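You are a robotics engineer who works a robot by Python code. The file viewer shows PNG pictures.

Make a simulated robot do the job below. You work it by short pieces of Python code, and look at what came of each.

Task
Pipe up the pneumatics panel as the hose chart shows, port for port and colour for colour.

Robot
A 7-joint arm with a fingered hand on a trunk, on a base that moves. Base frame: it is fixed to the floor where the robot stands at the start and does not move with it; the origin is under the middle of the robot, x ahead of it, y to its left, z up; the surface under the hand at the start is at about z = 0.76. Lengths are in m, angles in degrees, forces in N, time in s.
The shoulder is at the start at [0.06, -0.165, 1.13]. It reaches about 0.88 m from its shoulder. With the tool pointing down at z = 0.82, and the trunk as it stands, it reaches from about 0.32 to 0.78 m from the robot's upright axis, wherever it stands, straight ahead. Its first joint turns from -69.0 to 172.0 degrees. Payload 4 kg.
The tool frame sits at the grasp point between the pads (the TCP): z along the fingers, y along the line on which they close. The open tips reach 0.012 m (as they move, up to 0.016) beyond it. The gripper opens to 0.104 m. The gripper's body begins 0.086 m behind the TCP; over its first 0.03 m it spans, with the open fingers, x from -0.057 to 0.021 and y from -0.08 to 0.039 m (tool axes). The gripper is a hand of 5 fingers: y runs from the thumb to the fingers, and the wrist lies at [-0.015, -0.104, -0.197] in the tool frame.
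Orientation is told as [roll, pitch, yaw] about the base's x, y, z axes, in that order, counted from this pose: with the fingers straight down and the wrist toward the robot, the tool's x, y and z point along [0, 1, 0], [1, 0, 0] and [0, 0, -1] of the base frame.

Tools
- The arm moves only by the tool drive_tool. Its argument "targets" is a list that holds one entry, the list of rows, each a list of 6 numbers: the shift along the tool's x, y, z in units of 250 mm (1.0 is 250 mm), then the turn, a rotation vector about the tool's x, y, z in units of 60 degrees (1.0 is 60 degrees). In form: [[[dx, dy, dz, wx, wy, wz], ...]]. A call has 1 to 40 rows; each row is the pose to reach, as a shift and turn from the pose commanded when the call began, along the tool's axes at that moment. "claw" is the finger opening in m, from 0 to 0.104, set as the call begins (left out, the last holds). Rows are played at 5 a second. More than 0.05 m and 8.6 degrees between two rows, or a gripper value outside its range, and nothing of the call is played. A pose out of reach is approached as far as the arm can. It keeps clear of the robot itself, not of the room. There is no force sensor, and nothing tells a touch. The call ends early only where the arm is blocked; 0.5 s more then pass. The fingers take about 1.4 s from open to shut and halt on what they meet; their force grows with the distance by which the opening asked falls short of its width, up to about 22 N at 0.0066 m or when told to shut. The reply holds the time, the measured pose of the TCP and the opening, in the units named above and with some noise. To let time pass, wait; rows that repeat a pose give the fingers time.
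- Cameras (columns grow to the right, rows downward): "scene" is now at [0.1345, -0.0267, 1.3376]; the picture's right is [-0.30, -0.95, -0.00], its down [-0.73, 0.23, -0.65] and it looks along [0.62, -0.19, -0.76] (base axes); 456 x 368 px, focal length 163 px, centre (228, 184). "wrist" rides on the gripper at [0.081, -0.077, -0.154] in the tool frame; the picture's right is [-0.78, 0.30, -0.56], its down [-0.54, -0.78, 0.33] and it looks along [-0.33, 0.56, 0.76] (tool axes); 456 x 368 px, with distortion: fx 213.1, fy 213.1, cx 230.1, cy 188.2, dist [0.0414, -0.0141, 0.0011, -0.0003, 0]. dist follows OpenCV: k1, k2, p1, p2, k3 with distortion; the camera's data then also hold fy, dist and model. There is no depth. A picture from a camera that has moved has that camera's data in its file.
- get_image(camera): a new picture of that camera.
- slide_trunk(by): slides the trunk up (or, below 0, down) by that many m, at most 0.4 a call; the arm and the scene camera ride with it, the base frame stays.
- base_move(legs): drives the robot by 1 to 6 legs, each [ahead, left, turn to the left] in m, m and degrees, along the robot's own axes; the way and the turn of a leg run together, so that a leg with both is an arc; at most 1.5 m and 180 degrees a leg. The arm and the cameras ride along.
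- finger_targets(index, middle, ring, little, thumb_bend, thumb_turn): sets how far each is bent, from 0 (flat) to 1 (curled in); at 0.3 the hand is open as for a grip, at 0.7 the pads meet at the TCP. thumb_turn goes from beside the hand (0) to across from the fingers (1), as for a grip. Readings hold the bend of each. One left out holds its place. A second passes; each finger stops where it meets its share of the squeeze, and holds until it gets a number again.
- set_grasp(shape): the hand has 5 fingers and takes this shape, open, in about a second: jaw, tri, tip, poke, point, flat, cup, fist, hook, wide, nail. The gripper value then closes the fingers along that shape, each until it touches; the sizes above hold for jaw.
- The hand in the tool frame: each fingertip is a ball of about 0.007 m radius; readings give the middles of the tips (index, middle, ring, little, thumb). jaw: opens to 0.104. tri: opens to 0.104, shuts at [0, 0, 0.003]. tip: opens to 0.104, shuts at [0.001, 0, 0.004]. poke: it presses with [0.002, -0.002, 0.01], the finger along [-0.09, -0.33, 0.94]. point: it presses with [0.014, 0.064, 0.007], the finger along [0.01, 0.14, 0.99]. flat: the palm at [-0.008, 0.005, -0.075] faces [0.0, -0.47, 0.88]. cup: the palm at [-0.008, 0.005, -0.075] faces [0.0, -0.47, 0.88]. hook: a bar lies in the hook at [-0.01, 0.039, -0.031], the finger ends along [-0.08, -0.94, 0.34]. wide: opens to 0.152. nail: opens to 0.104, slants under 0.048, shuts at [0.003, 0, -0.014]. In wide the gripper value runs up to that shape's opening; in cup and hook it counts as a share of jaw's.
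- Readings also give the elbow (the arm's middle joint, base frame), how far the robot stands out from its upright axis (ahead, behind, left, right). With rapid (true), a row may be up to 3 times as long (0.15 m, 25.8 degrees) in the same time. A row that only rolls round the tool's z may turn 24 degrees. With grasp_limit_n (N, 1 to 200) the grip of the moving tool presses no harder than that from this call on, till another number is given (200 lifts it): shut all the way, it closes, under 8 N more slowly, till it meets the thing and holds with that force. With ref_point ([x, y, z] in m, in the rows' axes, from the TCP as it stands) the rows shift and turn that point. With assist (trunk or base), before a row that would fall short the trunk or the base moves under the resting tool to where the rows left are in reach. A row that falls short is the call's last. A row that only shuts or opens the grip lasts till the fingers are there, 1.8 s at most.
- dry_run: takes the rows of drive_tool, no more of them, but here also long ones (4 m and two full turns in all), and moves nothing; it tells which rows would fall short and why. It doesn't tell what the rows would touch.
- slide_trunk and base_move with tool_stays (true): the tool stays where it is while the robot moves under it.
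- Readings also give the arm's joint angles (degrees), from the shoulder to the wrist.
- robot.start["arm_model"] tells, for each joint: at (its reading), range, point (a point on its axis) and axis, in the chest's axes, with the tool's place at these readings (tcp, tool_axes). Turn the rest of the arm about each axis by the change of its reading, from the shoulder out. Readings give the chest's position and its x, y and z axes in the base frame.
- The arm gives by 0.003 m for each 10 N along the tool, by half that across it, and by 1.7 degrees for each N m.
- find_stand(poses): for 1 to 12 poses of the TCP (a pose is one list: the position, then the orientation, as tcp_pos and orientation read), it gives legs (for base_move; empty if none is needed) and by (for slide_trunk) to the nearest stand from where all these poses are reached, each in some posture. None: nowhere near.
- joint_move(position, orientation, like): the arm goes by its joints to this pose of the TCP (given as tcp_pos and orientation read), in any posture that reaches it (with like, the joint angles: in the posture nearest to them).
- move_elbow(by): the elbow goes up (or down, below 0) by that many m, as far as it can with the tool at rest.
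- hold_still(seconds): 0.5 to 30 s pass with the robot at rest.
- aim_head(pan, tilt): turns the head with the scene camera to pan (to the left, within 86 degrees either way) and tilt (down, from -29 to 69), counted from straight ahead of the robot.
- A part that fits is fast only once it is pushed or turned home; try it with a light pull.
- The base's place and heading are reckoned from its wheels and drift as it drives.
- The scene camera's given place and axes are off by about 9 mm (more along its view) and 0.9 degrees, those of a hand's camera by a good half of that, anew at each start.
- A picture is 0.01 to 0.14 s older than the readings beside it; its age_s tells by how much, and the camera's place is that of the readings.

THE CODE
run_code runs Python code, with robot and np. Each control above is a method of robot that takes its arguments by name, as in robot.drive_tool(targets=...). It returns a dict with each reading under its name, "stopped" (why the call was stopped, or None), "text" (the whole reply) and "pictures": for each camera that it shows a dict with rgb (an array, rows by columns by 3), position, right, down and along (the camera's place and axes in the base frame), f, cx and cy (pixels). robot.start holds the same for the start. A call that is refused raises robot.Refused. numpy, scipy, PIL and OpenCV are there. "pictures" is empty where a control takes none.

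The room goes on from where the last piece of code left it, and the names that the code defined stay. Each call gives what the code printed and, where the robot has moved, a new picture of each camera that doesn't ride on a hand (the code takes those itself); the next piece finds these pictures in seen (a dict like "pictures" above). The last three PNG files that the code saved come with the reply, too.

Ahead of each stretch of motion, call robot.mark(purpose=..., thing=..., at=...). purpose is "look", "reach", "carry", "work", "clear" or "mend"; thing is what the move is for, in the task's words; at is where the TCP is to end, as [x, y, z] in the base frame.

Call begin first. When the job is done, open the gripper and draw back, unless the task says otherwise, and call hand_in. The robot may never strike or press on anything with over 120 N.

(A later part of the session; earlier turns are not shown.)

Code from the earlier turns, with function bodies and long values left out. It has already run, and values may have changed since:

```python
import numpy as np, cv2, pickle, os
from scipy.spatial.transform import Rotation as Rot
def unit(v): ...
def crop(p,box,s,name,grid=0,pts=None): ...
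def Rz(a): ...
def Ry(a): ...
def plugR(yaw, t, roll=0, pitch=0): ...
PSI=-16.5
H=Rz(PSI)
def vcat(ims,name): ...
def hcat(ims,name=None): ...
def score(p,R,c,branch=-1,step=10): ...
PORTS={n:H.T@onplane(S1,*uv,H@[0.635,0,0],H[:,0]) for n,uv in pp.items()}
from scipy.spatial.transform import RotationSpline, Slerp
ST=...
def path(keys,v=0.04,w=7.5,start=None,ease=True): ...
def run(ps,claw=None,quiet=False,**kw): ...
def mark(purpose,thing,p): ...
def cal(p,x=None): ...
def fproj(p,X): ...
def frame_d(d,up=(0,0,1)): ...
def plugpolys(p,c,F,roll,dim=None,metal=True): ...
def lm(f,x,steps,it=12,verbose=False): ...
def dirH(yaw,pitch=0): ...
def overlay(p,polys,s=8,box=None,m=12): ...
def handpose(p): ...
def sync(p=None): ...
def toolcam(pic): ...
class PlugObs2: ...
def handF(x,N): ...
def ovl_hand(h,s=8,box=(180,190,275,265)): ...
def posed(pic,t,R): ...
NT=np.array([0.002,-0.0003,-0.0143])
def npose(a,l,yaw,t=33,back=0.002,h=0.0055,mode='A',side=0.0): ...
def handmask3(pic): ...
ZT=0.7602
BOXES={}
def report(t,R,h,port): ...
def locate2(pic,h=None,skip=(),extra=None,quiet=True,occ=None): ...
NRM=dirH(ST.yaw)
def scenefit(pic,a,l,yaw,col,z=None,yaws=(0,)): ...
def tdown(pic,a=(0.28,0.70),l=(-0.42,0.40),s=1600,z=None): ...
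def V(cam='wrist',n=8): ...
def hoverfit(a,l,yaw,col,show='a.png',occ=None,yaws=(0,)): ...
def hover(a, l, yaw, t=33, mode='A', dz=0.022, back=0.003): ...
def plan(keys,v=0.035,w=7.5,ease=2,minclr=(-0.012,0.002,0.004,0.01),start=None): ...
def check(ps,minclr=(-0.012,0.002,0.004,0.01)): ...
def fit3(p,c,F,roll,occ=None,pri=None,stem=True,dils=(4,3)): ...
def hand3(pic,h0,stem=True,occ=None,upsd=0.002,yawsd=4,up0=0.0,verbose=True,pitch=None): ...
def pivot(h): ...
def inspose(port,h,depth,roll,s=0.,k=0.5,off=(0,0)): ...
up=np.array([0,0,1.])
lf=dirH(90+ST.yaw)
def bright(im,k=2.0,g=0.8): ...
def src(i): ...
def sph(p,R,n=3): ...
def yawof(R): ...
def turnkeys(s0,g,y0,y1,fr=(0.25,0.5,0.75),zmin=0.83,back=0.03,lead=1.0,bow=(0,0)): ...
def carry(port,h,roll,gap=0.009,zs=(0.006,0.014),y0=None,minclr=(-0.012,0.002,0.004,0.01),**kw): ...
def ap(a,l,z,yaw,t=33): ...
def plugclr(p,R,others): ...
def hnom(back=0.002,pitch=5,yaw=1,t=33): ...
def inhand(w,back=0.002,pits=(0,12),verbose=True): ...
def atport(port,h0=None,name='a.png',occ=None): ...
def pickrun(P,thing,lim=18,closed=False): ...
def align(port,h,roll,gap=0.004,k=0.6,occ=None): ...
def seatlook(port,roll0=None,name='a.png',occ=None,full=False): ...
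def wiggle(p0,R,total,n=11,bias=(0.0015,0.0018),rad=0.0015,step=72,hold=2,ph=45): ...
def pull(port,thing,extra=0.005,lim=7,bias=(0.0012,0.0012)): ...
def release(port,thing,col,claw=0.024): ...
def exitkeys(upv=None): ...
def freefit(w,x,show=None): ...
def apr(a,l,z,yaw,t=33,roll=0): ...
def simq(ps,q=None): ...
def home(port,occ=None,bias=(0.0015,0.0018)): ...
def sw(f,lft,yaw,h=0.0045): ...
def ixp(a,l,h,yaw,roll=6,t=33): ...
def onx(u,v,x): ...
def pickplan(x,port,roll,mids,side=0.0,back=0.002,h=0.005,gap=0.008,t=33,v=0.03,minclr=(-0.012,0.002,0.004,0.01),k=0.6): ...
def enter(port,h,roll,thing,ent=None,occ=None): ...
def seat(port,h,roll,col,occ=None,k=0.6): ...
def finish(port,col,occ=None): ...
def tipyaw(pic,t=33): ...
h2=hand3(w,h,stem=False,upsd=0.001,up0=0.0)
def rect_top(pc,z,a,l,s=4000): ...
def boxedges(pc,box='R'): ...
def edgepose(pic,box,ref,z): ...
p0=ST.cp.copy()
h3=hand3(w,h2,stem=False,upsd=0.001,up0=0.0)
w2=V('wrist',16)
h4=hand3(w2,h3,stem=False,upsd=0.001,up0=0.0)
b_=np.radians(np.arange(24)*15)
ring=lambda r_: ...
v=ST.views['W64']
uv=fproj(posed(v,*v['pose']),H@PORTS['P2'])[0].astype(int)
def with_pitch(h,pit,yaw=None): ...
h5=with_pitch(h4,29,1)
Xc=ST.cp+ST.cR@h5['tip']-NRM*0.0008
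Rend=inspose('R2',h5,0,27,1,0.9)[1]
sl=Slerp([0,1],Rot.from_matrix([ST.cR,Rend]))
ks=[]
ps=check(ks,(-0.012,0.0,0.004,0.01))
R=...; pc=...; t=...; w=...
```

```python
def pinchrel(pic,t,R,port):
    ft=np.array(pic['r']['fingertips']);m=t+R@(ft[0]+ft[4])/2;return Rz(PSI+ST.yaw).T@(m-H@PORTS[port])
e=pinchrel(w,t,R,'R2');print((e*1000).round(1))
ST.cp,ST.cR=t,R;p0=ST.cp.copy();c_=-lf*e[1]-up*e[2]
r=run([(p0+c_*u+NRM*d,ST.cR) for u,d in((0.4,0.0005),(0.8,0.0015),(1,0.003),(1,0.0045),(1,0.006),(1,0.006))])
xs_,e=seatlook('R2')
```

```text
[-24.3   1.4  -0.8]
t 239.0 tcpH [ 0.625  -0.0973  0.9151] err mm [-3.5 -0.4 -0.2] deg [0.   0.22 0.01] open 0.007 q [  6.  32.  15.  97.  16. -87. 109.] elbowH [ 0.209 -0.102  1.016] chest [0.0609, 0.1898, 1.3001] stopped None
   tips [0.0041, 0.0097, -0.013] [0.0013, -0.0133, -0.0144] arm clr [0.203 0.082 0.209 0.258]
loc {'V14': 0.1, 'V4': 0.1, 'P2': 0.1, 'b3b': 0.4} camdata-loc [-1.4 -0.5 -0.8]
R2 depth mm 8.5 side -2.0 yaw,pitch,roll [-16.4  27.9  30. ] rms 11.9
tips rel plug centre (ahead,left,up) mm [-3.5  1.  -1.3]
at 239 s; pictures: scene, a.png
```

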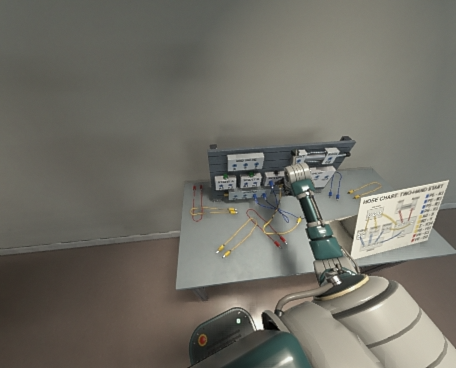

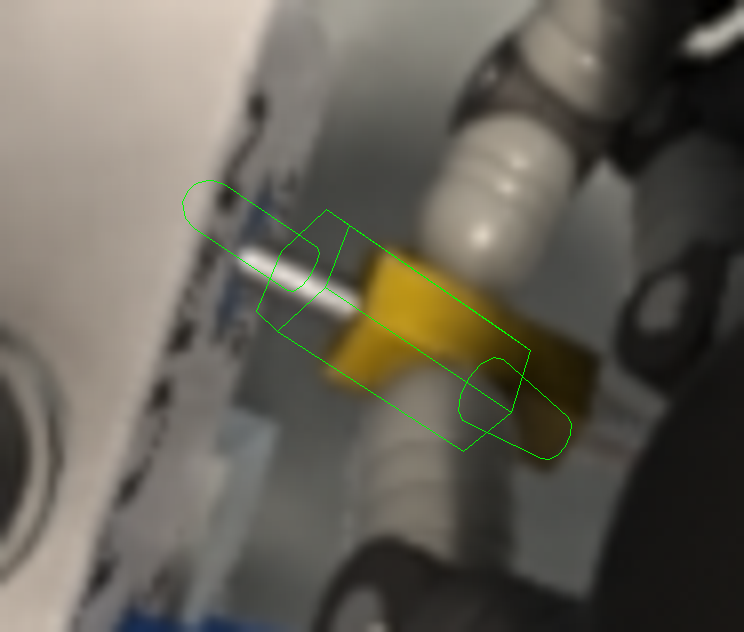

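```python
w=V('wrist',32);t,R=ST.loc;pc=posed(w,t,R);Fp=Rz(PSI+ST.yaw);X=H@PORTS['R2']
ft=np.array(w['r']['fingertips']);print('tips',((ft[[0,4]]@R.T+t-X)@Fp*1000).round(1))
oc=handmask3(w);ims=[]
for zt in(-0.003,0,0.003,0.006,0.009):
    best=None
    for pit in(8,20):
        F=Fp@Rz(-6)@Ry(-pit);tip=X+up*zt+NRM*0.001
        c,F2,r2,e,sd,o=fit3(pc,tip-F[:,0]*0.028,F,25,oc,lambda c,F:np.array([((c+F[:,0]*0.028-X)[2]-zt)/0.00003]),dils=(5,3,3))
        if best is None or e<best[3]:best=(c,F2,r2,e)
    c,F2,r2,e=best;d=Fp.T@F2[:,0];m=t+R@(ft[0]+ft[4])/2
    print(zt,'tip',(Fp.T@(c+F2[:,0]*0.028-X)*1000).round(1),'yaw,pitch',np.degrees(np.arcsin(d[1:])).round(1),'roll',round(r2),'rms',round(e,2),'pinch in plug axes',(frame_d(F2[:,0]).T@(m-c)*1000).round(1))
    if zt in(0,0.006):ims.append(bright(overlay(pc,plugpolys(pc,c,F2,r2),11,(196,192,266,244)),1.4))
vcat([hcat(ims),hcat([bright(crop(w,(196,192,266,244),11,None),1.4),bright(crop(ST.views['W81'],(196,192,266,244),11,None),1.4)])],'a.png')
```

```text
tips [[-21.4  -9.3  -6.5]
 [-24.6  11.3   3.8]]
-0.003 tip [ 2.7  0.1 -3. ] yaw,pitch [-6.6 14.8] roll 24 rms 3.46 pinch in plug axes [ 3.7 -2.2  8.2]
0 tip [ 2.7  0.  -0. ] yaw,pitch [-6.6 15.9] roll 24 rms 3.49 pinch in plug axes [ 3.  -2.1  5.8]
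0.003 tip [ 2.6 -0.1  3. ] yaw,pitch [-6.6 16.5] roll 24 rms 3.52 pinch in plug axes [ 2.3 -1.9  3.1]
0.006 tip [ 2.4 -0.2  6. ] yaw,pitch [-6.5 17. ] roll 24 rms 3.59 pinch in plug axes [ 1.7 -1.8  0.4]
0.009 tip [ 2.4 -0.4  9. ] yaw,pitch [-6.3 19.2] roll 23 rms 3.69 pinch in plug axes [ 0.7 -1.6 -1.4]
at 239 s; pictures: a.png
```

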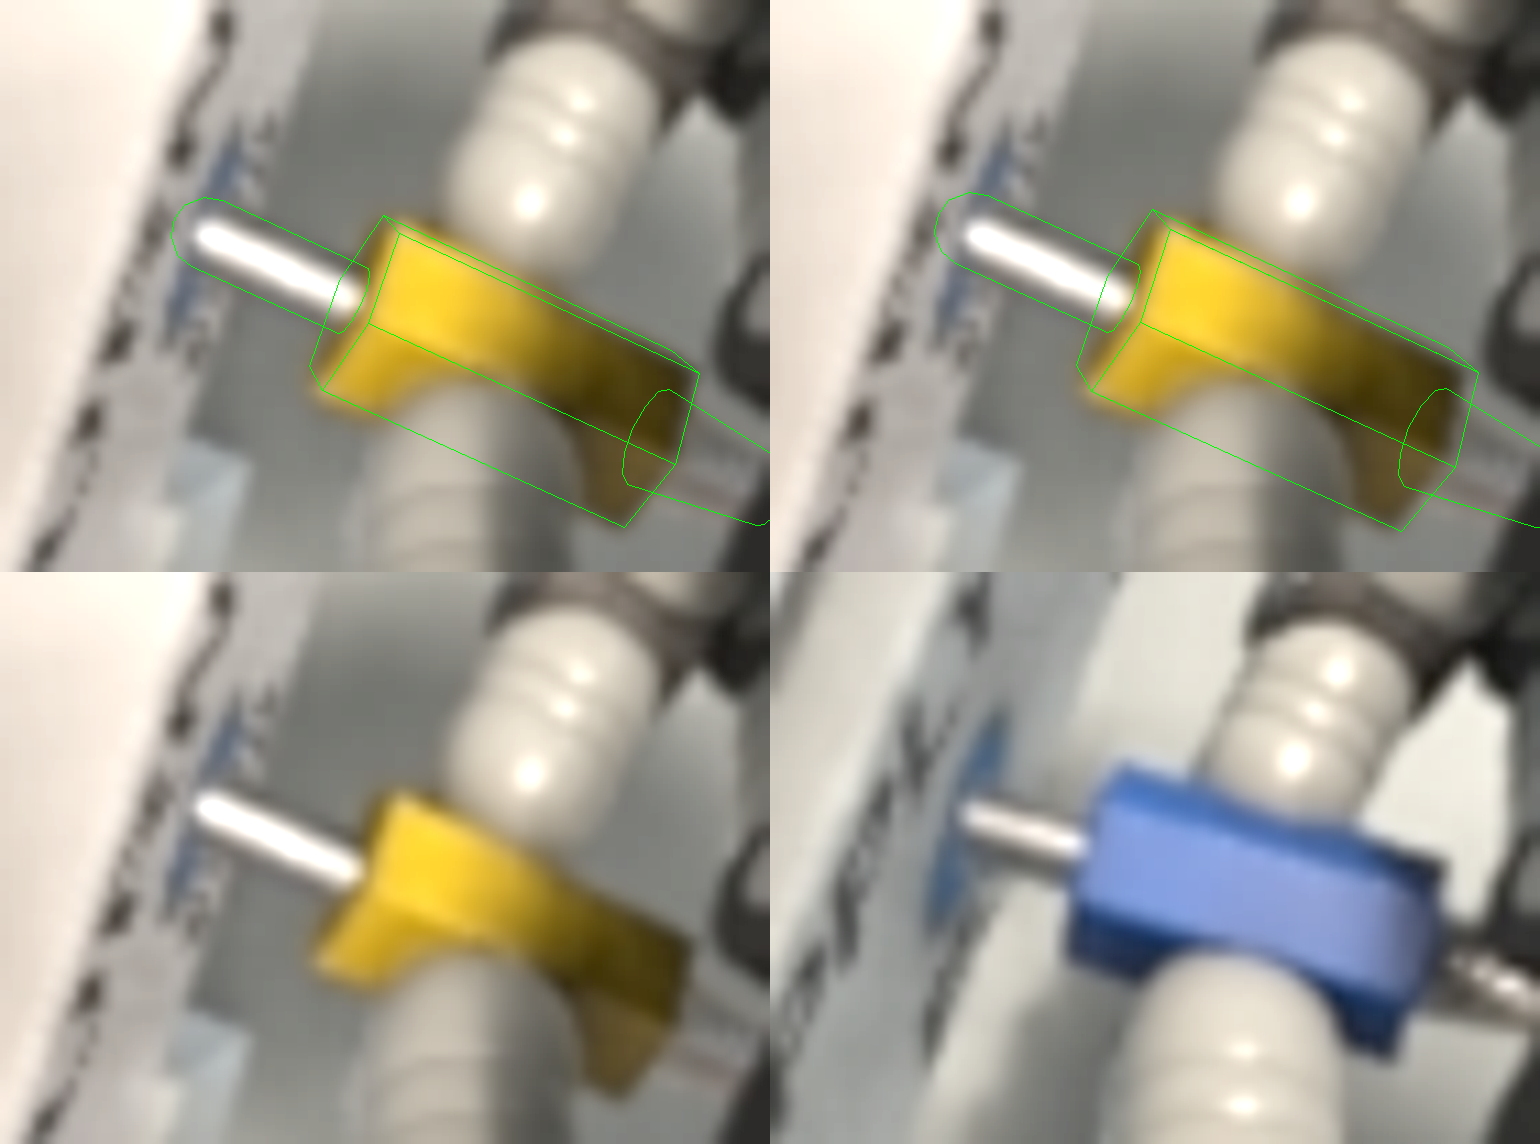

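```python
def seatfit(pic,port,t,R,roll0=None,verbose=True,occ=None,d0=None):
    """depth, side, yaw, pitch, roll of a plug whose nose is in the port; started from the pinch"""
    pc=posed(pic,t,R);oc=handmask3(pic) if occ is None else handmask3(pic)|occ;Fp=Rz(PSI+ST.yaw);X=H@PORTS[port];best=None
    def geo(x):
        F=Fp@Rz(x[2])@Ry(-x[3]);return X+Fp[:,1]*x[1]+F[:,0]*(x[0]-0.028),F
    ft=np.array(pic['r']['fingertips']);e=Fp.T@(t+R@(ft[0]+ft[4])/2-X);dd=e[0]+0.028 if d0 is None else d0
    for ro in((0,20,40) if roll0 is None else (roll0,)):
      for dz in(0.001,-0.003):
        x=np.array([np.clip(dd+dz,0,0.0155),0,0,0,ro],float)
        for dil in(6,3,3):
            o=PlugObs2(pc,*geo(x),x[4],oc,dil);ps_=1.0 if x[0]>0.007 else 5.
            x,r_,sd=lm(lambda x:np.r_[o.res(*geo(x),x[4])/6,x[1]/0.001,x[2]/4,x[3]/ps_],x,[3e-4,3e-4,1,1.5,3])
        if best is None or np.mean(r_**2)<best[0]:best=(np.mean(r_**2),x)
    x=best[1]
    if verbose:print(port,'depth mm',round(x[0]*1000,1),'side',round(x[1]*1000,1),'yaw,pitch,roll',x[2:].round(1),'rms',round(6*np.sqrt(best[0]),1))
    return x,overlay(pc,plugpolys(pc,*geo(x),x[4]),8,m=22)
p0=ST.cp.copy();c_=-lf*0.0026+up*0.0072
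r=run([(p0+c_*u+NRM*d+lf*a_*0.001+up*b_*0.001,ST.cR) for u,d,a_,b_ in((0.35,-0.001,0,0),(0.7,-0.001,0,0),(1,0,0,0),(1,0.0015,1,1),(1,0.003,-0.5,1.5),(1,0.0045,-1,0),(1,0.006,0.5,-0.5),(1,0.006,0.5,0.5))])
xs_,e=seatlook('R2',24)
```

```text
t 240.7 tcpH [ 0.6316 -0.0998  0.9216] err mm [-2.9 -0.9 -1.4] deg [ 0.1   0.49 -0.05] open 0.0065 q [  8.  33.  15.  96.  16. -88. 109.] elbowH [ 0.215 -0.1    1.022] chest [0.0619, 0.1874, 1.2986] stopped None
   tips [0.0024, 0.0108, -0.012] [0.0029, -0.0131, -0.0158] arm clr [0.202 0.074 0.206 0.25 ]
loc {'V14': 0.1, 'V4': 0.2, 'P2': 0.1, 'b3b': 0.4} camdata-loc [-0.8  0.8 -0.4]
R2 depth mm 10.0 side -0.6 yaw,pitch,roll [ 3.4 -0.3 21.9] rms 4.2
tips rel plug centre (ahead,left,up) mm [ 1.5 -2.6  4.9]
at 241 s; pictures: scene, a.png
```

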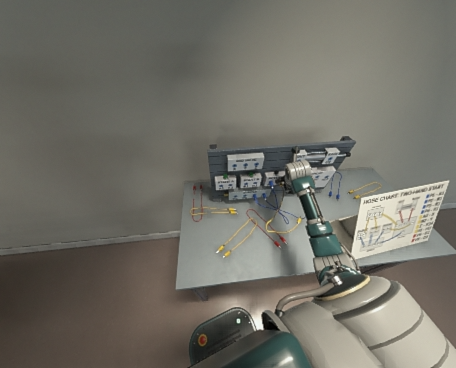

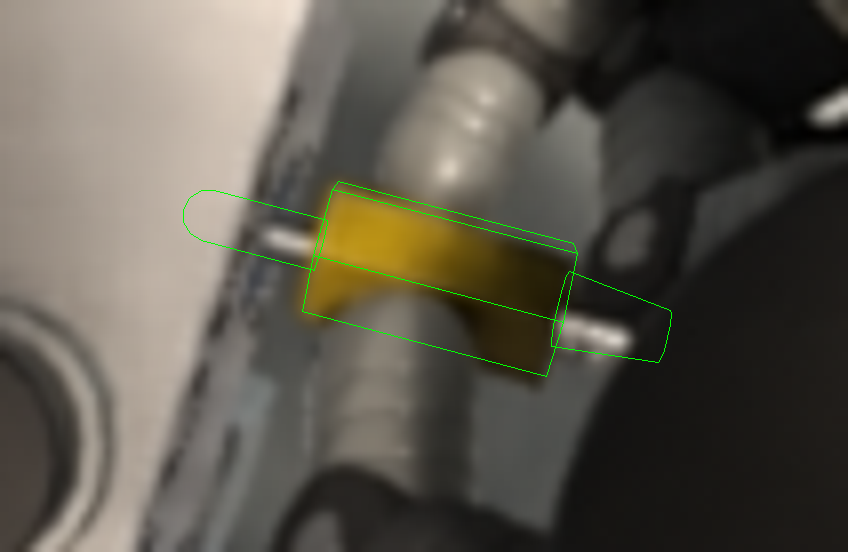

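```python
run(wiggle(ST.cp.copy(),ST.cR,0.0095,n=8,bias=(0.0008,0.0005),rad=0.0014,hold=1),quiet=True);xs_,e=seatlook('R2',22);print('overshoot',round((ST.cp-ST.loc[0])@NRM*1000,1))
if xs_[0]>0.0143:
    xs_,e=pull('R2','check the yellow plug in R2 with a light pull');print('pull load mm',round((ST.loc[0]-ST.cp)@NRM*1000,1))
s=V('scene');tdown(s,a=(0.25,0.72),l=(-0.42,0.3),s=1400).save('b.png')
```

```text
loc {'C1': 0.1, 'V14': 0.9, 'V4': 17.5, 'b3b': 0.2} camdata-loc [-0.   0.4 -0.9]
R2 depth mm 14.3 side -1.7 yaw,pitch,roll [ 1.1 -3.4 18.8] rms 3.6
tips rel plug centre (ahead,left,up) mm [ 4.7 -3.4  5.3]
overshoot 5.9
at 243 s; pictures: scene, a.png, b.png
```

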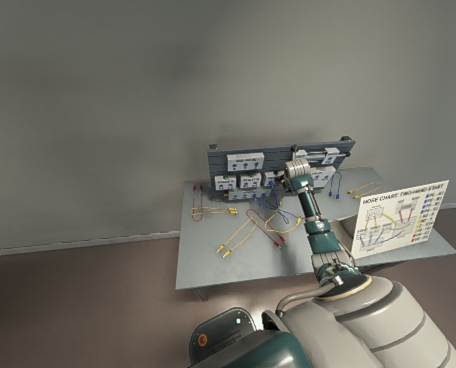

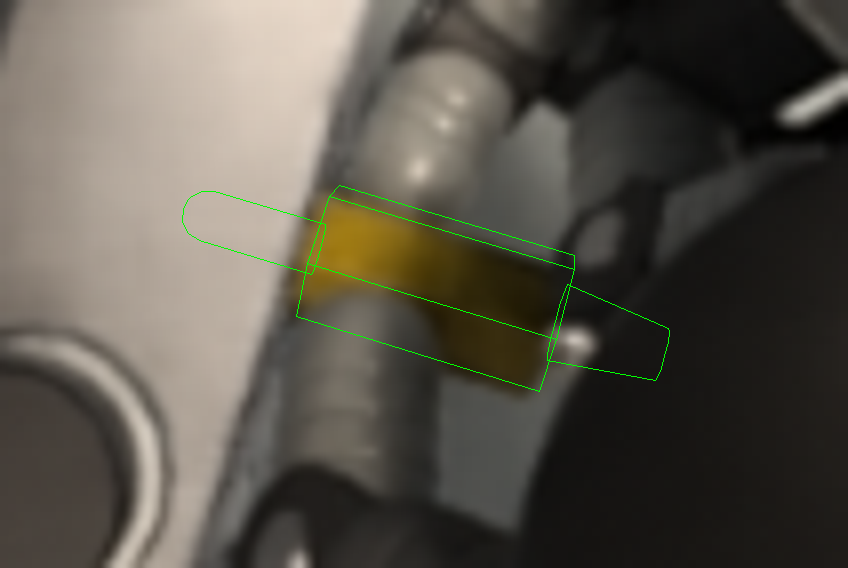

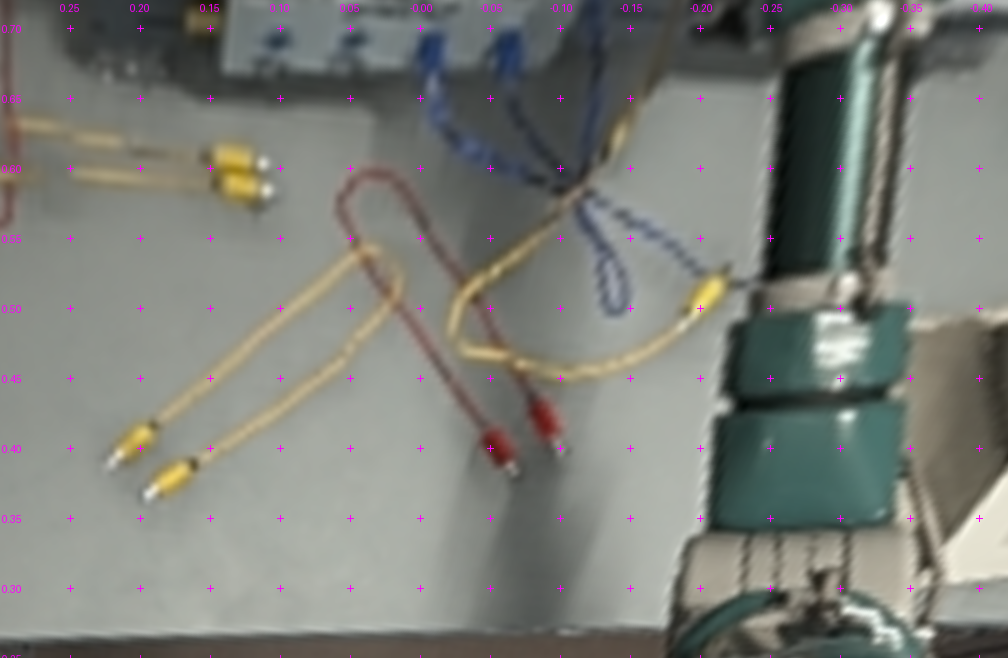

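```python
xs_,e=pull('R2','check the yellow plug in R2 with a light pull',bias=(0.0005,0.0005));print('pull load mm',round((ST.loc[0]-ST.cp)@NRM*1000,1))
pc=posed(ST.w,*ST.loc);Fp=Rz(PSI+ST.yaw)
hcat([bright(overlay(pc,plugpolys(pc,H@PORTS['R2']-NRM*0.0129,Fp,xs_[4]),10,(196,192,266,244)),1.6),bright(crop(ST.w,(196,192,266,244),10,None),1.8)],'a.png')
```

```text
loc {'V14': 0.1, 'V4': 10.7, 'V2': 6.5, 'P2': 0.1, 'b3b': 0.4} camdata-loc [ 0.  -0.5 -0.9]
R2 depth mm 14.6 side 0.5 yaw,pitch,roll [ 1.1 -3.6 37.4] rms 3.7
tips rel plug centre (ahead,left,up) mm [ 3.2 -2.8  7.2]
pull load mm 2.5
at 244 s; pictures: scene, a.png
```

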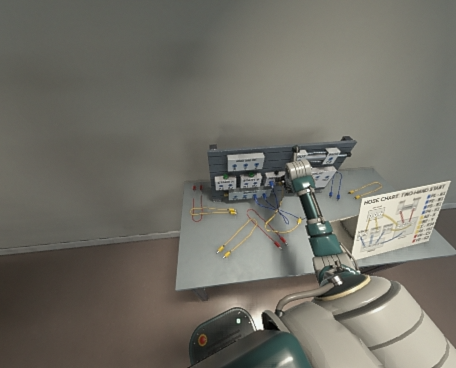

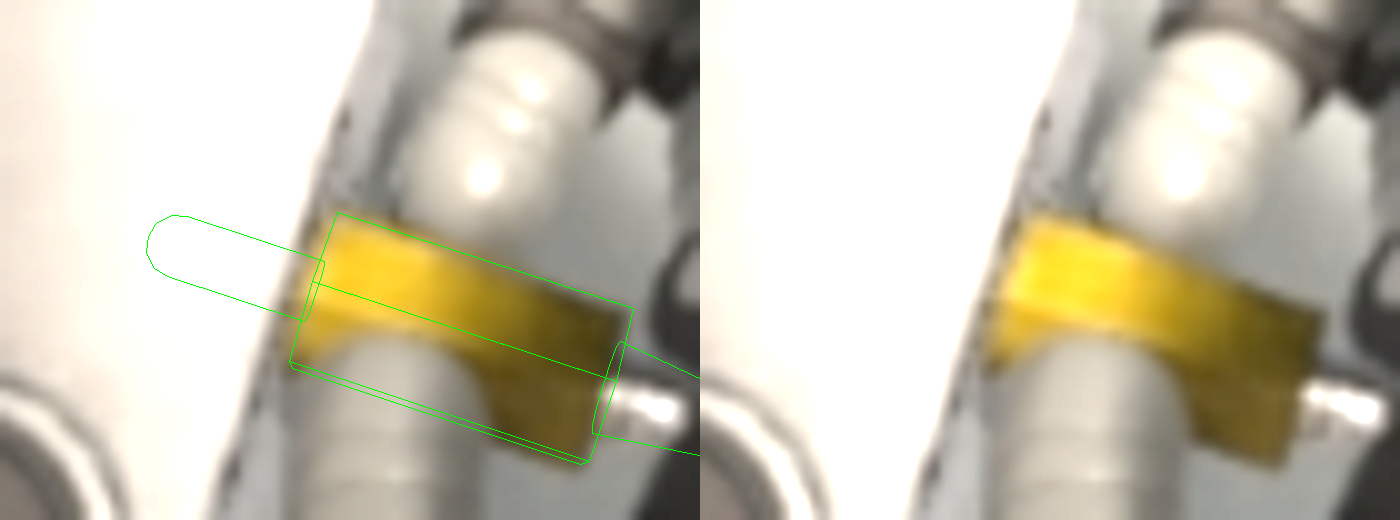

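```python
x1=scenefit(s,0.508,-0.205,-38,'y')
print(score(*npose(*x1),ST.ch))
release('R2','yellow plug in R2','y',claw=0.022)
hv=hover(*x1)
uv_=unit(up*0.88-lf*0.47)
ks=exitkeys(uv_)+[apr(0.535,-0.185,0.935,-10,33,18),apr(0.50,-0.225,0.86,-26,33,6),apr(0.505,-0.212,0.812,x1[2],33,0),hv]
ps=path(ks[:1],v=0.007,ease=False);ps+=path(ks[1:],v=0.03,w=7.9,ease=2,start=ps[-1])
ps=check(ps,(-0.012,-0.001,0.004,0.01))
if ST.ok:
    run(ps[:3],quiet=True);mark('reach','other plug of the yellow hose',npose(*x1)[0])
    r=run(ps[3:],claw=0.026);x=hoverfit(*x1,'y')
```

```text
scene fit [  0.5064  -0.2023 -42.2348] rms 3.8
(np.float64(30.18223995720126), array([  7.412 ,   7.1822,  28.545 ,  73.3612, -45.8151, -80.5038, 137.8232]))
rows 17 hand [0.023 0.01  0.084 0.189] [16  0  9  0] arm [0.113 0.052 0.165 0.249] [15 15  8  0] margin 21.0 q [  3.  19.  12.  78. -30. -92. 146.] elbow [ 0.18 -0.04  0.98]
t 248.9 tcpH [ 0.5122 -0.2034  0.7787] err mm [ 1.  -1.7  2.6] deg [-0.15  0.13 -0.17] open 0.0248 q [  3.  19.  13.  78. -30. -92. 145.] elbowH [ 0.173 -0.04   0.982] chest [0.0629, 0.1877, 1.3] stopped None
   tips [0.003, 0.0202, -0.013] [0.002, -0.021, -0.0153] arm clr [0.115 0.052 0.236 0.278]
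hover fit [  0.5126  -0.1946 -75.2927  -3.0188] rms 7.0
at 249 s; pictures: scene, a.png
```

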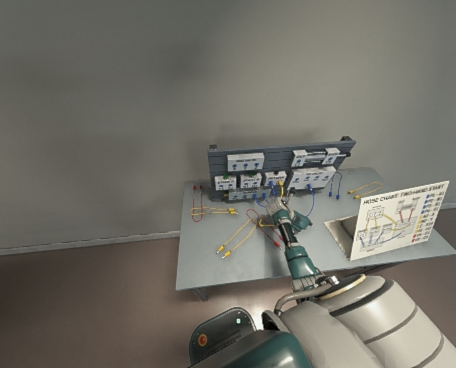

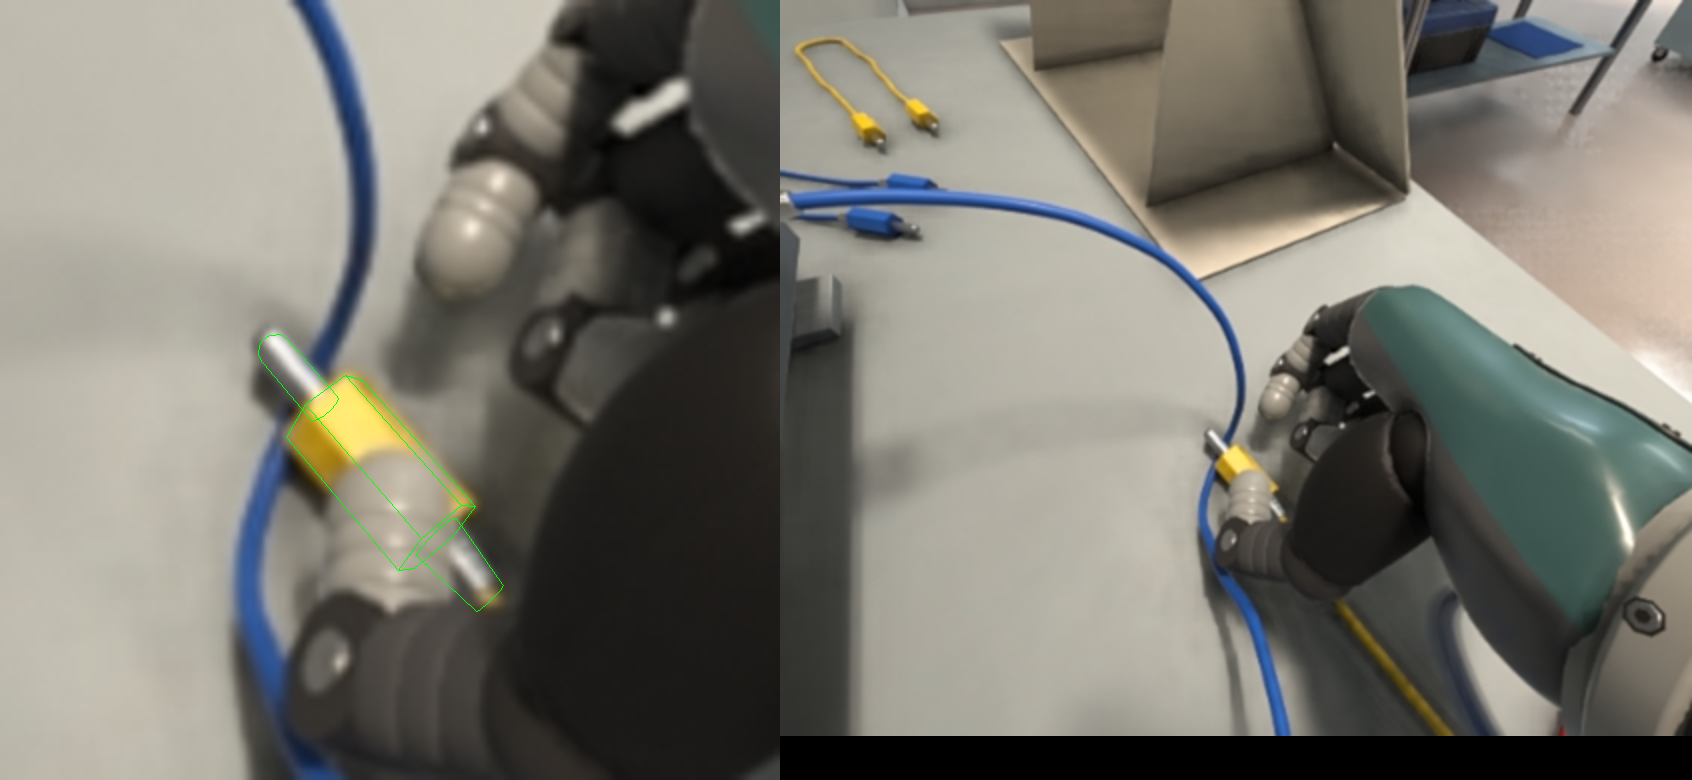

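```python
TH=np.array([0.002,-0.021,-0.0153])
def thp(a,l,h,yaw,roll=0,t=33):
    R=plugR(PSI+yaw,t,roll);return H@[a,l,ZT+h]-R@TH,R
yy=-40
ks=[thp(0.5245,-0.177,0.024,yy),thp(0.523,-0.173,0.014,yy),thp(0.5225,-0.1725,0.0075,yy),thp(0.518,-0.174,0.0065,yy),thp(0.511,-0.177,0.0065,yy),thp(0.504,-0.180,0.0065,yy),thp(0.498,-0.183,0.0065,yy+1),thp(0.496,-0.184,0.0065,yy+2),thp(0.500,-0.183,0.014,yy+2)]
hv=hover(0.500,-0.204,-38)
ks+=[(hv[0]*0.6+ks[-1][0]*0.4+[0,0,0.002],hv[1]),hv,hv,hv]
ps=check(ks)
if ST.ok:
    mark('work','turn the yellow plug on the bench',ks[7][0])
    run(ps[:9],quiet=True);mark('reach','other plug of the yellow hose',npose(0.5,-0.204,-38)[0])
    r=run(ps[9:]);x=hoverfit(0.50,-0.204,-42,'y',yaws=(-15,0,15))
```

```text
rows 13 hand [-0.001  0.038  0.142  0.259] [3 2 7 0] arm [0.09  0.053 0.23  0.279] [7 0 7 0] margin 25.0 q [ -1.  19.  12.  81. -29. -90. 143.] elbow [ 0.16 -0.05  0.98]
t 252.4 tcpH [ 0.5076 -0.2054  0.7775] err mm [ 2.9 -2.4  1.4] deg [ 0.47  0.27 -0.1 ] open 0.0254 q [ -0.  20.  13.  81. -28. -90. 143.] elbowH [ 0.161 -0.051  0.98 ] chest [0.0621, 0.1879, 1.2986] stopped None
   tips [0.0015, 0.0195, -0.014] [0.002, -0.021, -0.0153] arm clr [0.116 0.068 0.226 0.294]
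hover fit [  0.5102  -0.1946 -75.0952  -4.1769] rms 8.4
at 253 s; pictures: scene, a.png
```

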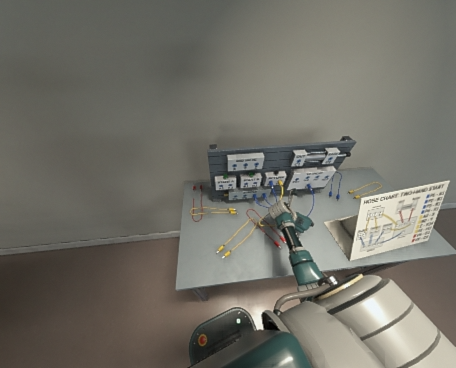

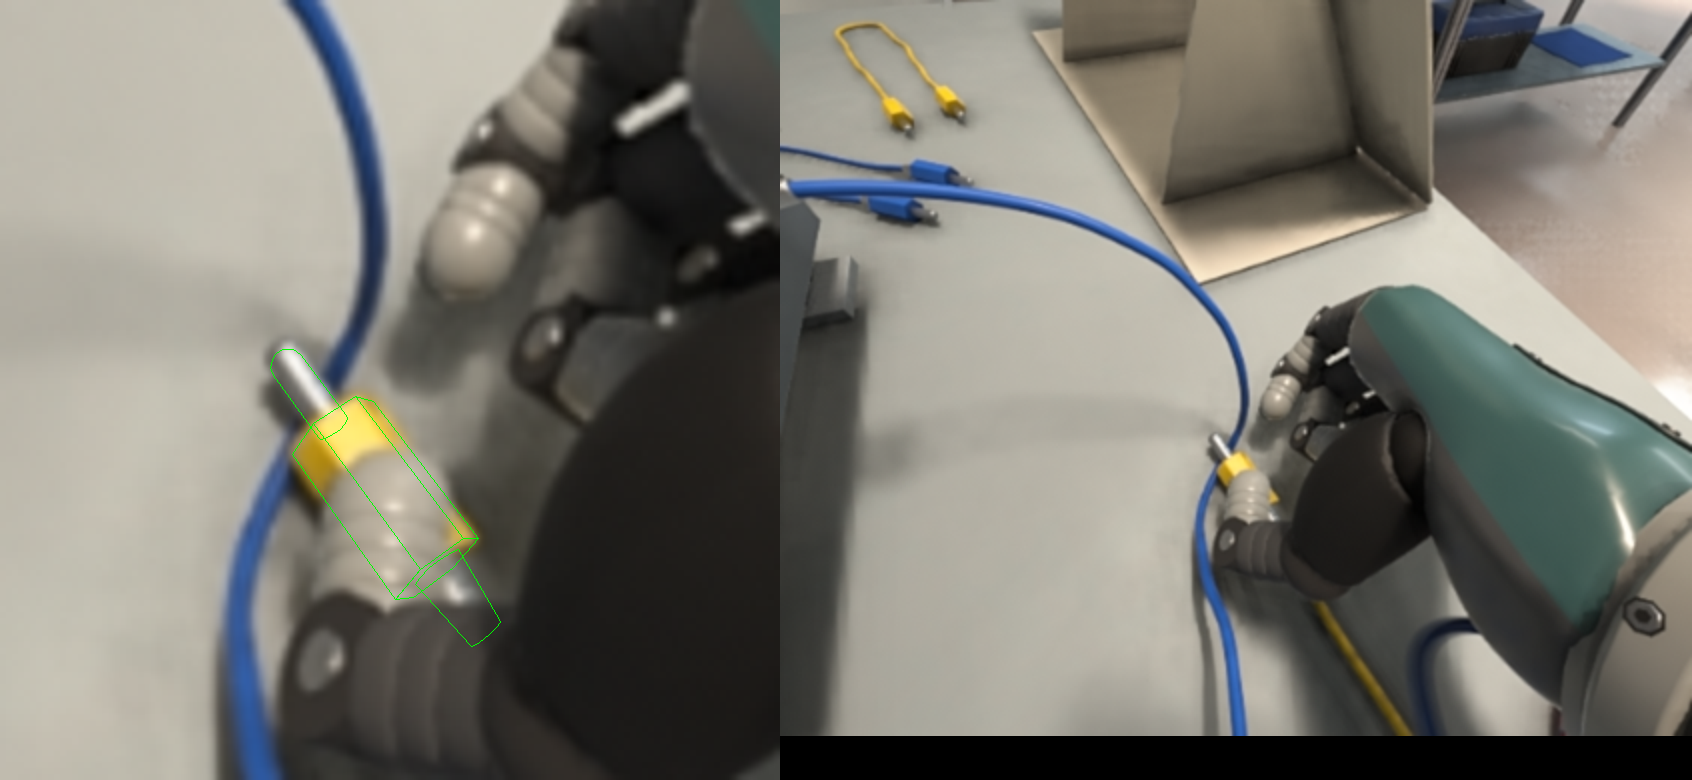

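```python
s=V('scene',24);w=ST.views['W%d'%(ST.n-1)]
hcat([crop(s,(235,165,325,255),9,None),crop(w,(180,200,400,368),4.8,None)],'a.png')
```

```text
at 253 s; pictures: a.png
```

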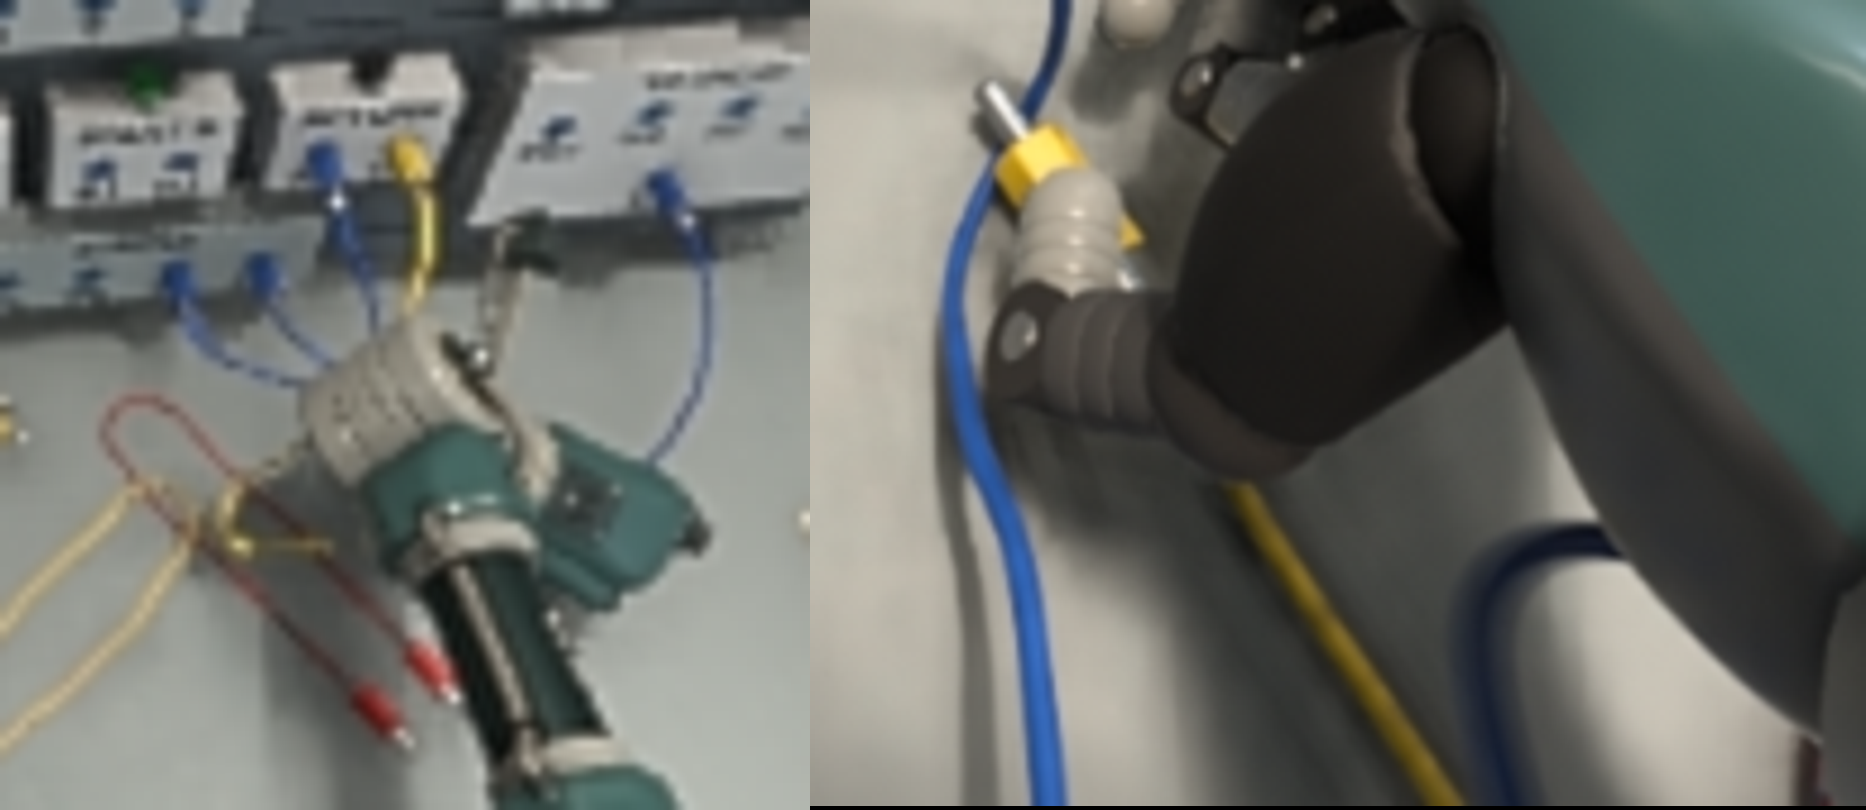

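```python
def npose2(a,l,yaw,t=33,roll=0,back=0.002,h=0.005,side=0.0):
    """with roll the index tip stays h over the bench and the thumb rides higher"""
    R=plugR(PSI+yaw,t,roll);c=H@[a,l,ZT+h+0.016*np.sin(np.radians(roll))]-dirH(yaw)*back+dirH(yaw+90)*side
    return c-R@NT,R
sync(w)
for yy,ro,t_ in((-60,14,30),(-66,14,30),(-72,14,30),(-66,10,31)):
    g=npose2(0.5102,-0.1946,yy,t_,ro,h=0.006);print(yy,ro,'wrist',(H.T@(g[0]+g[1]@[-0.015,-0.104,-0.197])).round(3))
    ps=plan([(g[0]+[0,0,0.022],g[1]),g],v=0.01)
```

```text
-60 14 wrist [ 0.512 -0.069  0.94 ]
rows 9 hand [-0.001  0.035  0.144  0.26 ] [8 8 0 4] arm [0.119 0.033 0.211 0.258] [0 7 3 7] margin 17.0 q [  8.  15.  22.  73. -24. -92. 155.] elbow [ 0.2  -0.02  0.98]
-66 14 wrist [ 0.525 -0.07   0.94 ]
rows 10 hand [-0.001  0.022  0.144  0.247] [9 9 0 4] arm [0.118 0.02  0.214 0.245] [0 8 4 4] margin 13.0 q [ 11.  15.  23.  70. -26. -94. 159.] elbow [ 0.21 -0.01  0.98]
-72 14 wrist [ 0.538 -0.072  0.94 ]
rows 11 hand [-0.001  0.01   0.144  0.234] [10 10  0  5] arm [0.117 0.007 0.215 0.232] [0 9 5 5] margin 9.0 q [ 14.  15.  25.  66. -27. -96. 163.] elbow [ 0.23 -0.01  0.99]
-66 10 wrist [ 0.535 -0.062  0.933]
rows 10 hand [-0.001  0.011  0.144  0.237] [9 9 0 4] arm [0.113 0.009 0.225 0.235] [8 8 4 4] margin 12.0 q [ 13.  15.  21.  66. -28. -95. 160.] elbow [ 0.22 -0.01  0.98]
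at 253 s; pictures: scene
```

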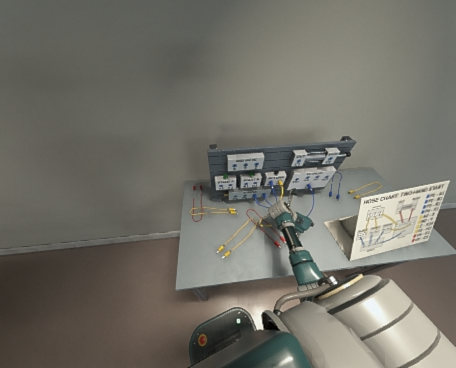

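```python
yy=-64;g=npose2(0.5102,-0.1946,yy,30,14,h=0.006)
ps=plan([(g[0]+[0,0,0.019],g[1])],v=0.01)
if ST.ok:
    run(ps);x=hoverfit(0.5102,-0.1946,-75,'y',yaws=(-10,0,10));w=ST.views['W%d'%ST.n];xf,dz=freefit(w,x)
```

```text
rows 8 hand [0.018 0.03  0.144 0.251] [7 7 0 7] arm [0.117 0.028 0.213 0.249] [0 6 6 6] margin 16.0 q [ 10.  15.  23.  75. -25. -96. 156.] elbow [ 0.21 -0.01  0.98]
t 254.6 tcpH [ 0.5159 -0.1951  0.7778] err mm [1.5 1.3 1.8] deg [-0.3  -0.26  0.2 ] open 0.0254 q [ 10.  14.  25.  75. -28. -95. 155.] elbowH [ 0.205 -0.003  0.978] chest [0.0626, 0.1882, 1.2987] stopped None
   tips [0.0015, 0.0195, -0.014] [0.002, -0.021, -0.0153] arm clr [0.14  0.03  0.214 0.251]
hover fit [  0.5109  -0.1928 -75.8856  -1.486 ] rms 6.5
free [ 0.5114 -0.192   0.7698] dz 3.9 yaw -76.7 pitch -2.1 roll -2 rms 4.6
at 255 s; pictures: scene, a.png
```

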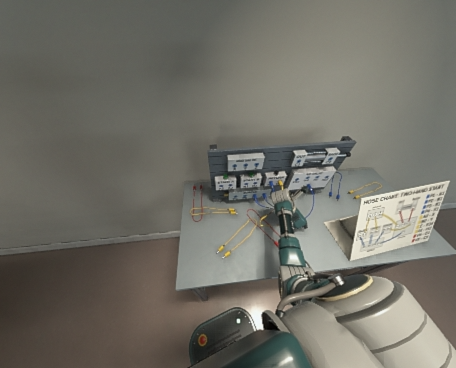

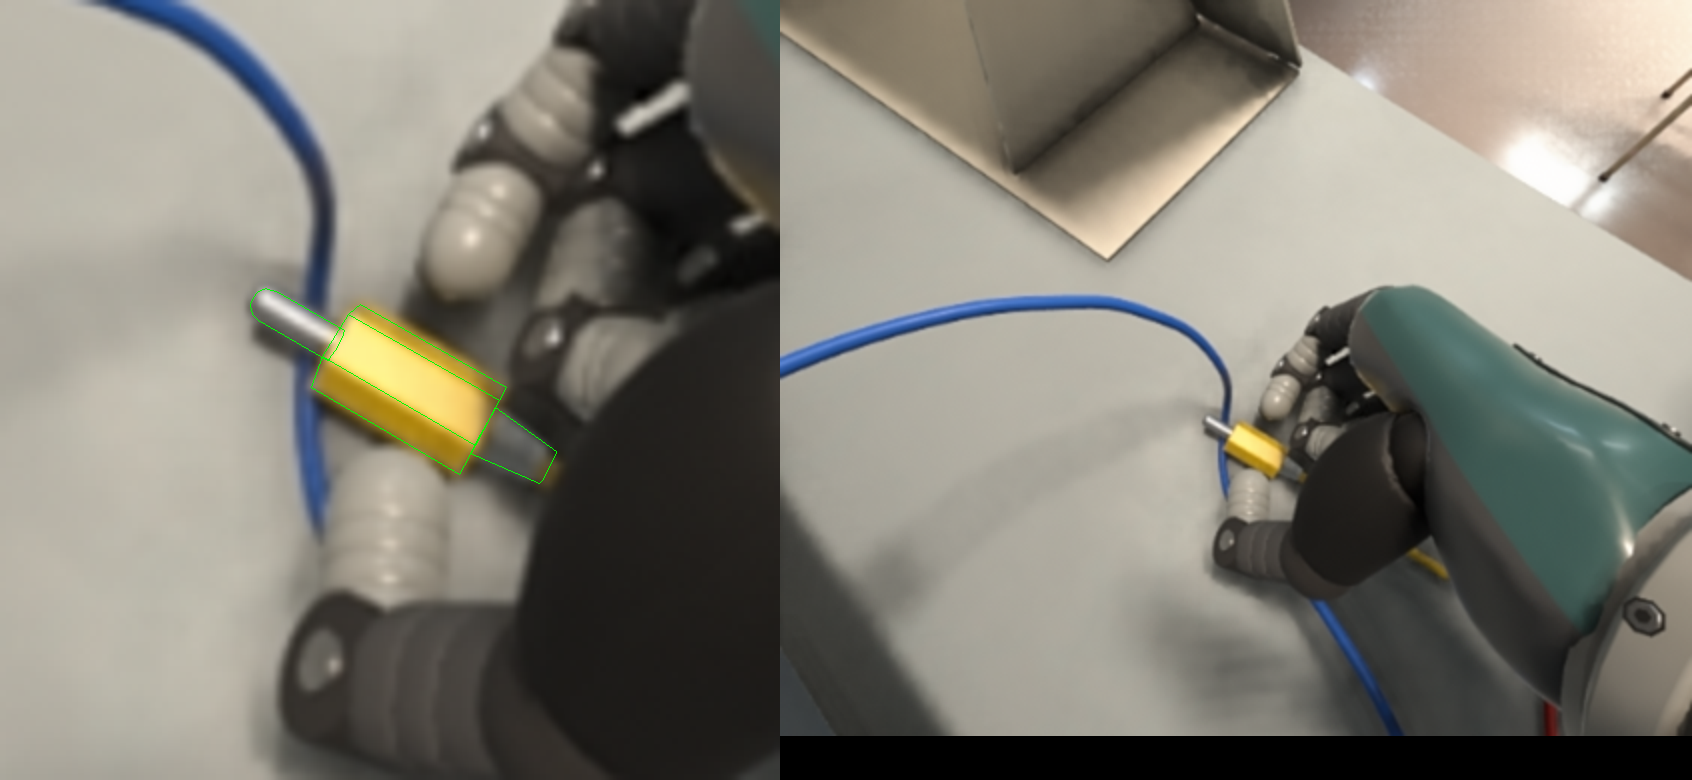

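```python
def hand3(pic,h0,stem=True,occ=None,upsd=None,yawsd=5,up0=None,verbose=True,pitch=None,lat=(-0.0003,0.0003),ups=(0.0,0.002)):
    tc=toolcam(pic);ft=np.array(pic['r']['fingertips']);mid=(ft[0]+ft[4])/2;N=h0['N']
    oc=handmask3(pic) if occ is None else handmask3(pic)|occ
    def xs(c,F):
        d=N.T@F[:,0];return np.r_[N.T@(c-mid),np.degrees([np.arctan2(d[1],d[0]),np.arcsin(d[2])])]
    def pri(c,F):
        x=xs(c,F);pv=N.T@(c-mid-F[:,0]*((c-mid)@F[:,0]))
        return np.array([(pv[1]-lat[0])/lat[1],(pv[2]-ups[0])/ups[1],(x[3]-1)/yawsd,(x[4]-pitch[0])/pitch[1] if pitch else 0])
    c,F,ro,e,sd,o=fit3(tc,h0['c'],h0['F'],h0['x'][5],oc,pri,stem)
    x=np.r_[xs(c,F),0];F0=handF(x,N);x[5]=ro+np.degrees(np.arctan2(F[:,1]@F0[:,2],F[:,1]@F0[:,1]));x[5]=(x[5]+30)%60-30
    tip=c+F0[:,0]*(ST.dim['L']/2+ST.dim['stem'])
    if verbose:print('in hand: c mm',(x[:3]*1000).round(1),'yaw,pitch,roll',x[3:].round(1),'rms',round(e,1),'tip',(N.T@(tip-NT)*1000).round(1),'px',fproj(tc,tip)[0].round(1))
    return dict(x=x,c=c,F=F0,tip=tip,tc=tc,N=N,e=e)
for k,port in(('W79','P3'),('W80','P3'),('W88','R1'),('W89','R1'),('W102','R2'),('W105','R2'),('W106','R2')):
    v=ST.views[k];print(k,np.array(v['r']['fingertips'])[[0,4]].ravel())
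    hh=inhand(v,pits=(12,) if k<'W105' or len(k)==3 else (24,))
    for lat in((-0.0003,0.00008),(0,0.01)):hand3(v,hh,lat=lat,ups=(0,0.01))
```

```text
W79 [ 0.0035  0.009  -0.0131  0.0053 -0.0144 -0.015 ]
in hand: c mm [ 1.5 -0.7 -1. ] yaw,pitch,roll [ -2.8  14.3 -11.9] rms 3.0 tip [30.8  0.4  7. ] px [206.5 206.7]
in hand: c mm [ 1.5 -0.4 -0.6] yaw,pitch,roll [ -2.8  14.4 -11.6] rms 3.0 tip [30.8  0.6  7.5] px [206.4 206.7]
in hand: c mm [ 1.5 -0.7 -1. ] yaw,pitch,roll [ -2.8  14.3 -11.9] rms 3.0 tip [30.8  0.4  7. ] px [206.5 206.7]
W80 [ 0.0035  0.009  -0.0131  0.0046 -0.0155 -0.014 ]
in hand: c mm [ 1.5 -0.7  0.4] yaw,pitch,roll [ -2.7  13.5 -12.2] rms 3.0 tip [30.9  1.   7.5] px [206.2 207. ]
in hand: c mm [ 1.4 -0.5  0.9] yaw,pitch,roll [ -3.2  12.6 -12. ] rms 3.0 tip [30.9  0.9  7.4] px [206.2 207. ]
in hand: c mm [ 1.7 -1.4 -0.9] yaw,pitch,roll [ -2.7  13.6 -12.5] rms 2.9 tip [31.1  0.3  6.1] px [206.4 207. ]
W88 [ 0.0031  0.0102 -0.0136  0.0024 -0.0133 -0.0149]
in hand: c mm [ 2.7 -0.7  1.7] yaw,pitch,roll [ 2.7 16.7 -9.7] rms 2.7 tip [30.2  1.8 10.1] px [206.4 206.4]
in hand: c mm [ 2.6 -0.2  2.6] yaw,pitch,roll [ 2.5 16.5 -9.4] rms 2.7 tip [30.1  2.2 11. ] px [206.3 206.4]
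in hand: c mm [ 2.7 -0.7  1.7] yaw,pitch,roll [ 2.7 16.7 -9.7] rms 2.7 tip [30.2  1.8 10.1] px [206.4 206.4]
W89 [ 0.0031  0.0102 -0.0136  0.0024 -0.0133 -0.0149]
in hand: c mm [ 2.6 -0.6  1.9] yaw,pitch,roll [  2.9  17.  -10.1] rms 2.7 tip [30.1  1.9 10.4] px [206.5 206.4]
in hand: c mm [ 2.5 -0.3  2.6] yaw,pitch,roll [ 2.7 16.7 -9.4] rms 2.7 tip [30.   2.2 11.1] px [206.4 206.4]
in hand: c mm [ 2.6 -0.6  1.9] yaw,pitch,roll [  2.9  17.  -10.1] rms 2.7 tip [30.1  1.9 10.4] px [206.5 206.4]
W102 [ 0.0036  0.0097 -0.0134  0.0036 -0.0143 -0.0151]
in hand: c mm [ 1.3  0.1 -2. ] yaw,pitch,roll [ 4.7 11.2 -6.1] rms 3.9 tip [30.1  4.4  4.2] px [205.8 212.7]
in hand: c mm [ 1.4 -0.2 -2.6] yaw,pitch,roll [ 4.9 11.4 -6.2] rms 3.9 tip [30.1  4.1  3.8] px [205.9 212.7]
in hand: c mm [ 1.3  0.1 -2. ] yaw,pitch,roll [ 4.7 11.2 -6.1] rms 3.9 tip [30.1  4.4  4.2] px [205.8 212.7]
W105 [ 0.0034  0.0102 -0.0137  0.0045 -0.0137 -0.0159]
in hand: c mm [ 1.3  0.1 -4.5] yaw,pitch,roll [-2.9 23.1 -3.9] rms 2.9 tip [28.5  0.2  7.9] px [209.3 206.8]
in hand: c mm [ 1.5 -0.3 -5.4] yaw,pitch,roll [-3.1 23.2 -3.1] rms 2.9 tip [28.6 -0.2  7.1] px [209.4 206.8]
in hand: c mm [ 1.3  0.1 -4.5] yaw,pitch,roll [-2.9 23.1 -3.9] rms 2.9 tip [28.5  0.2  7.9] px [209.3 206.8]
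W106 [ 0.0021  0.0097 -0.0143  0.0045 -0.0137 -0.0159]
in hand: c mm [ 2.  -0.2 -5.5] yaw,pitch,roll [-4.1 24.7  0.5] rms 2.0 tip [28.1 -0.4  7.6] px [210.  206.5]
in hand: c mm [ 2.  -0.2 -5.5] yaw,pitch,roll [-4.1 24.7  0.6] rms 2.0 tip [28.1 -0.4  7.6] px [210.  206.5]
in hand: c mm [ 2.2 -0.6 -6.1] yaw,pitch,roll [-3.7 25.5  0.7] rms 2.0 tip [28.1 -0.5  7.4] px [210.  206.5]
at 255 s; pictures: none, as the robot has not moved
```

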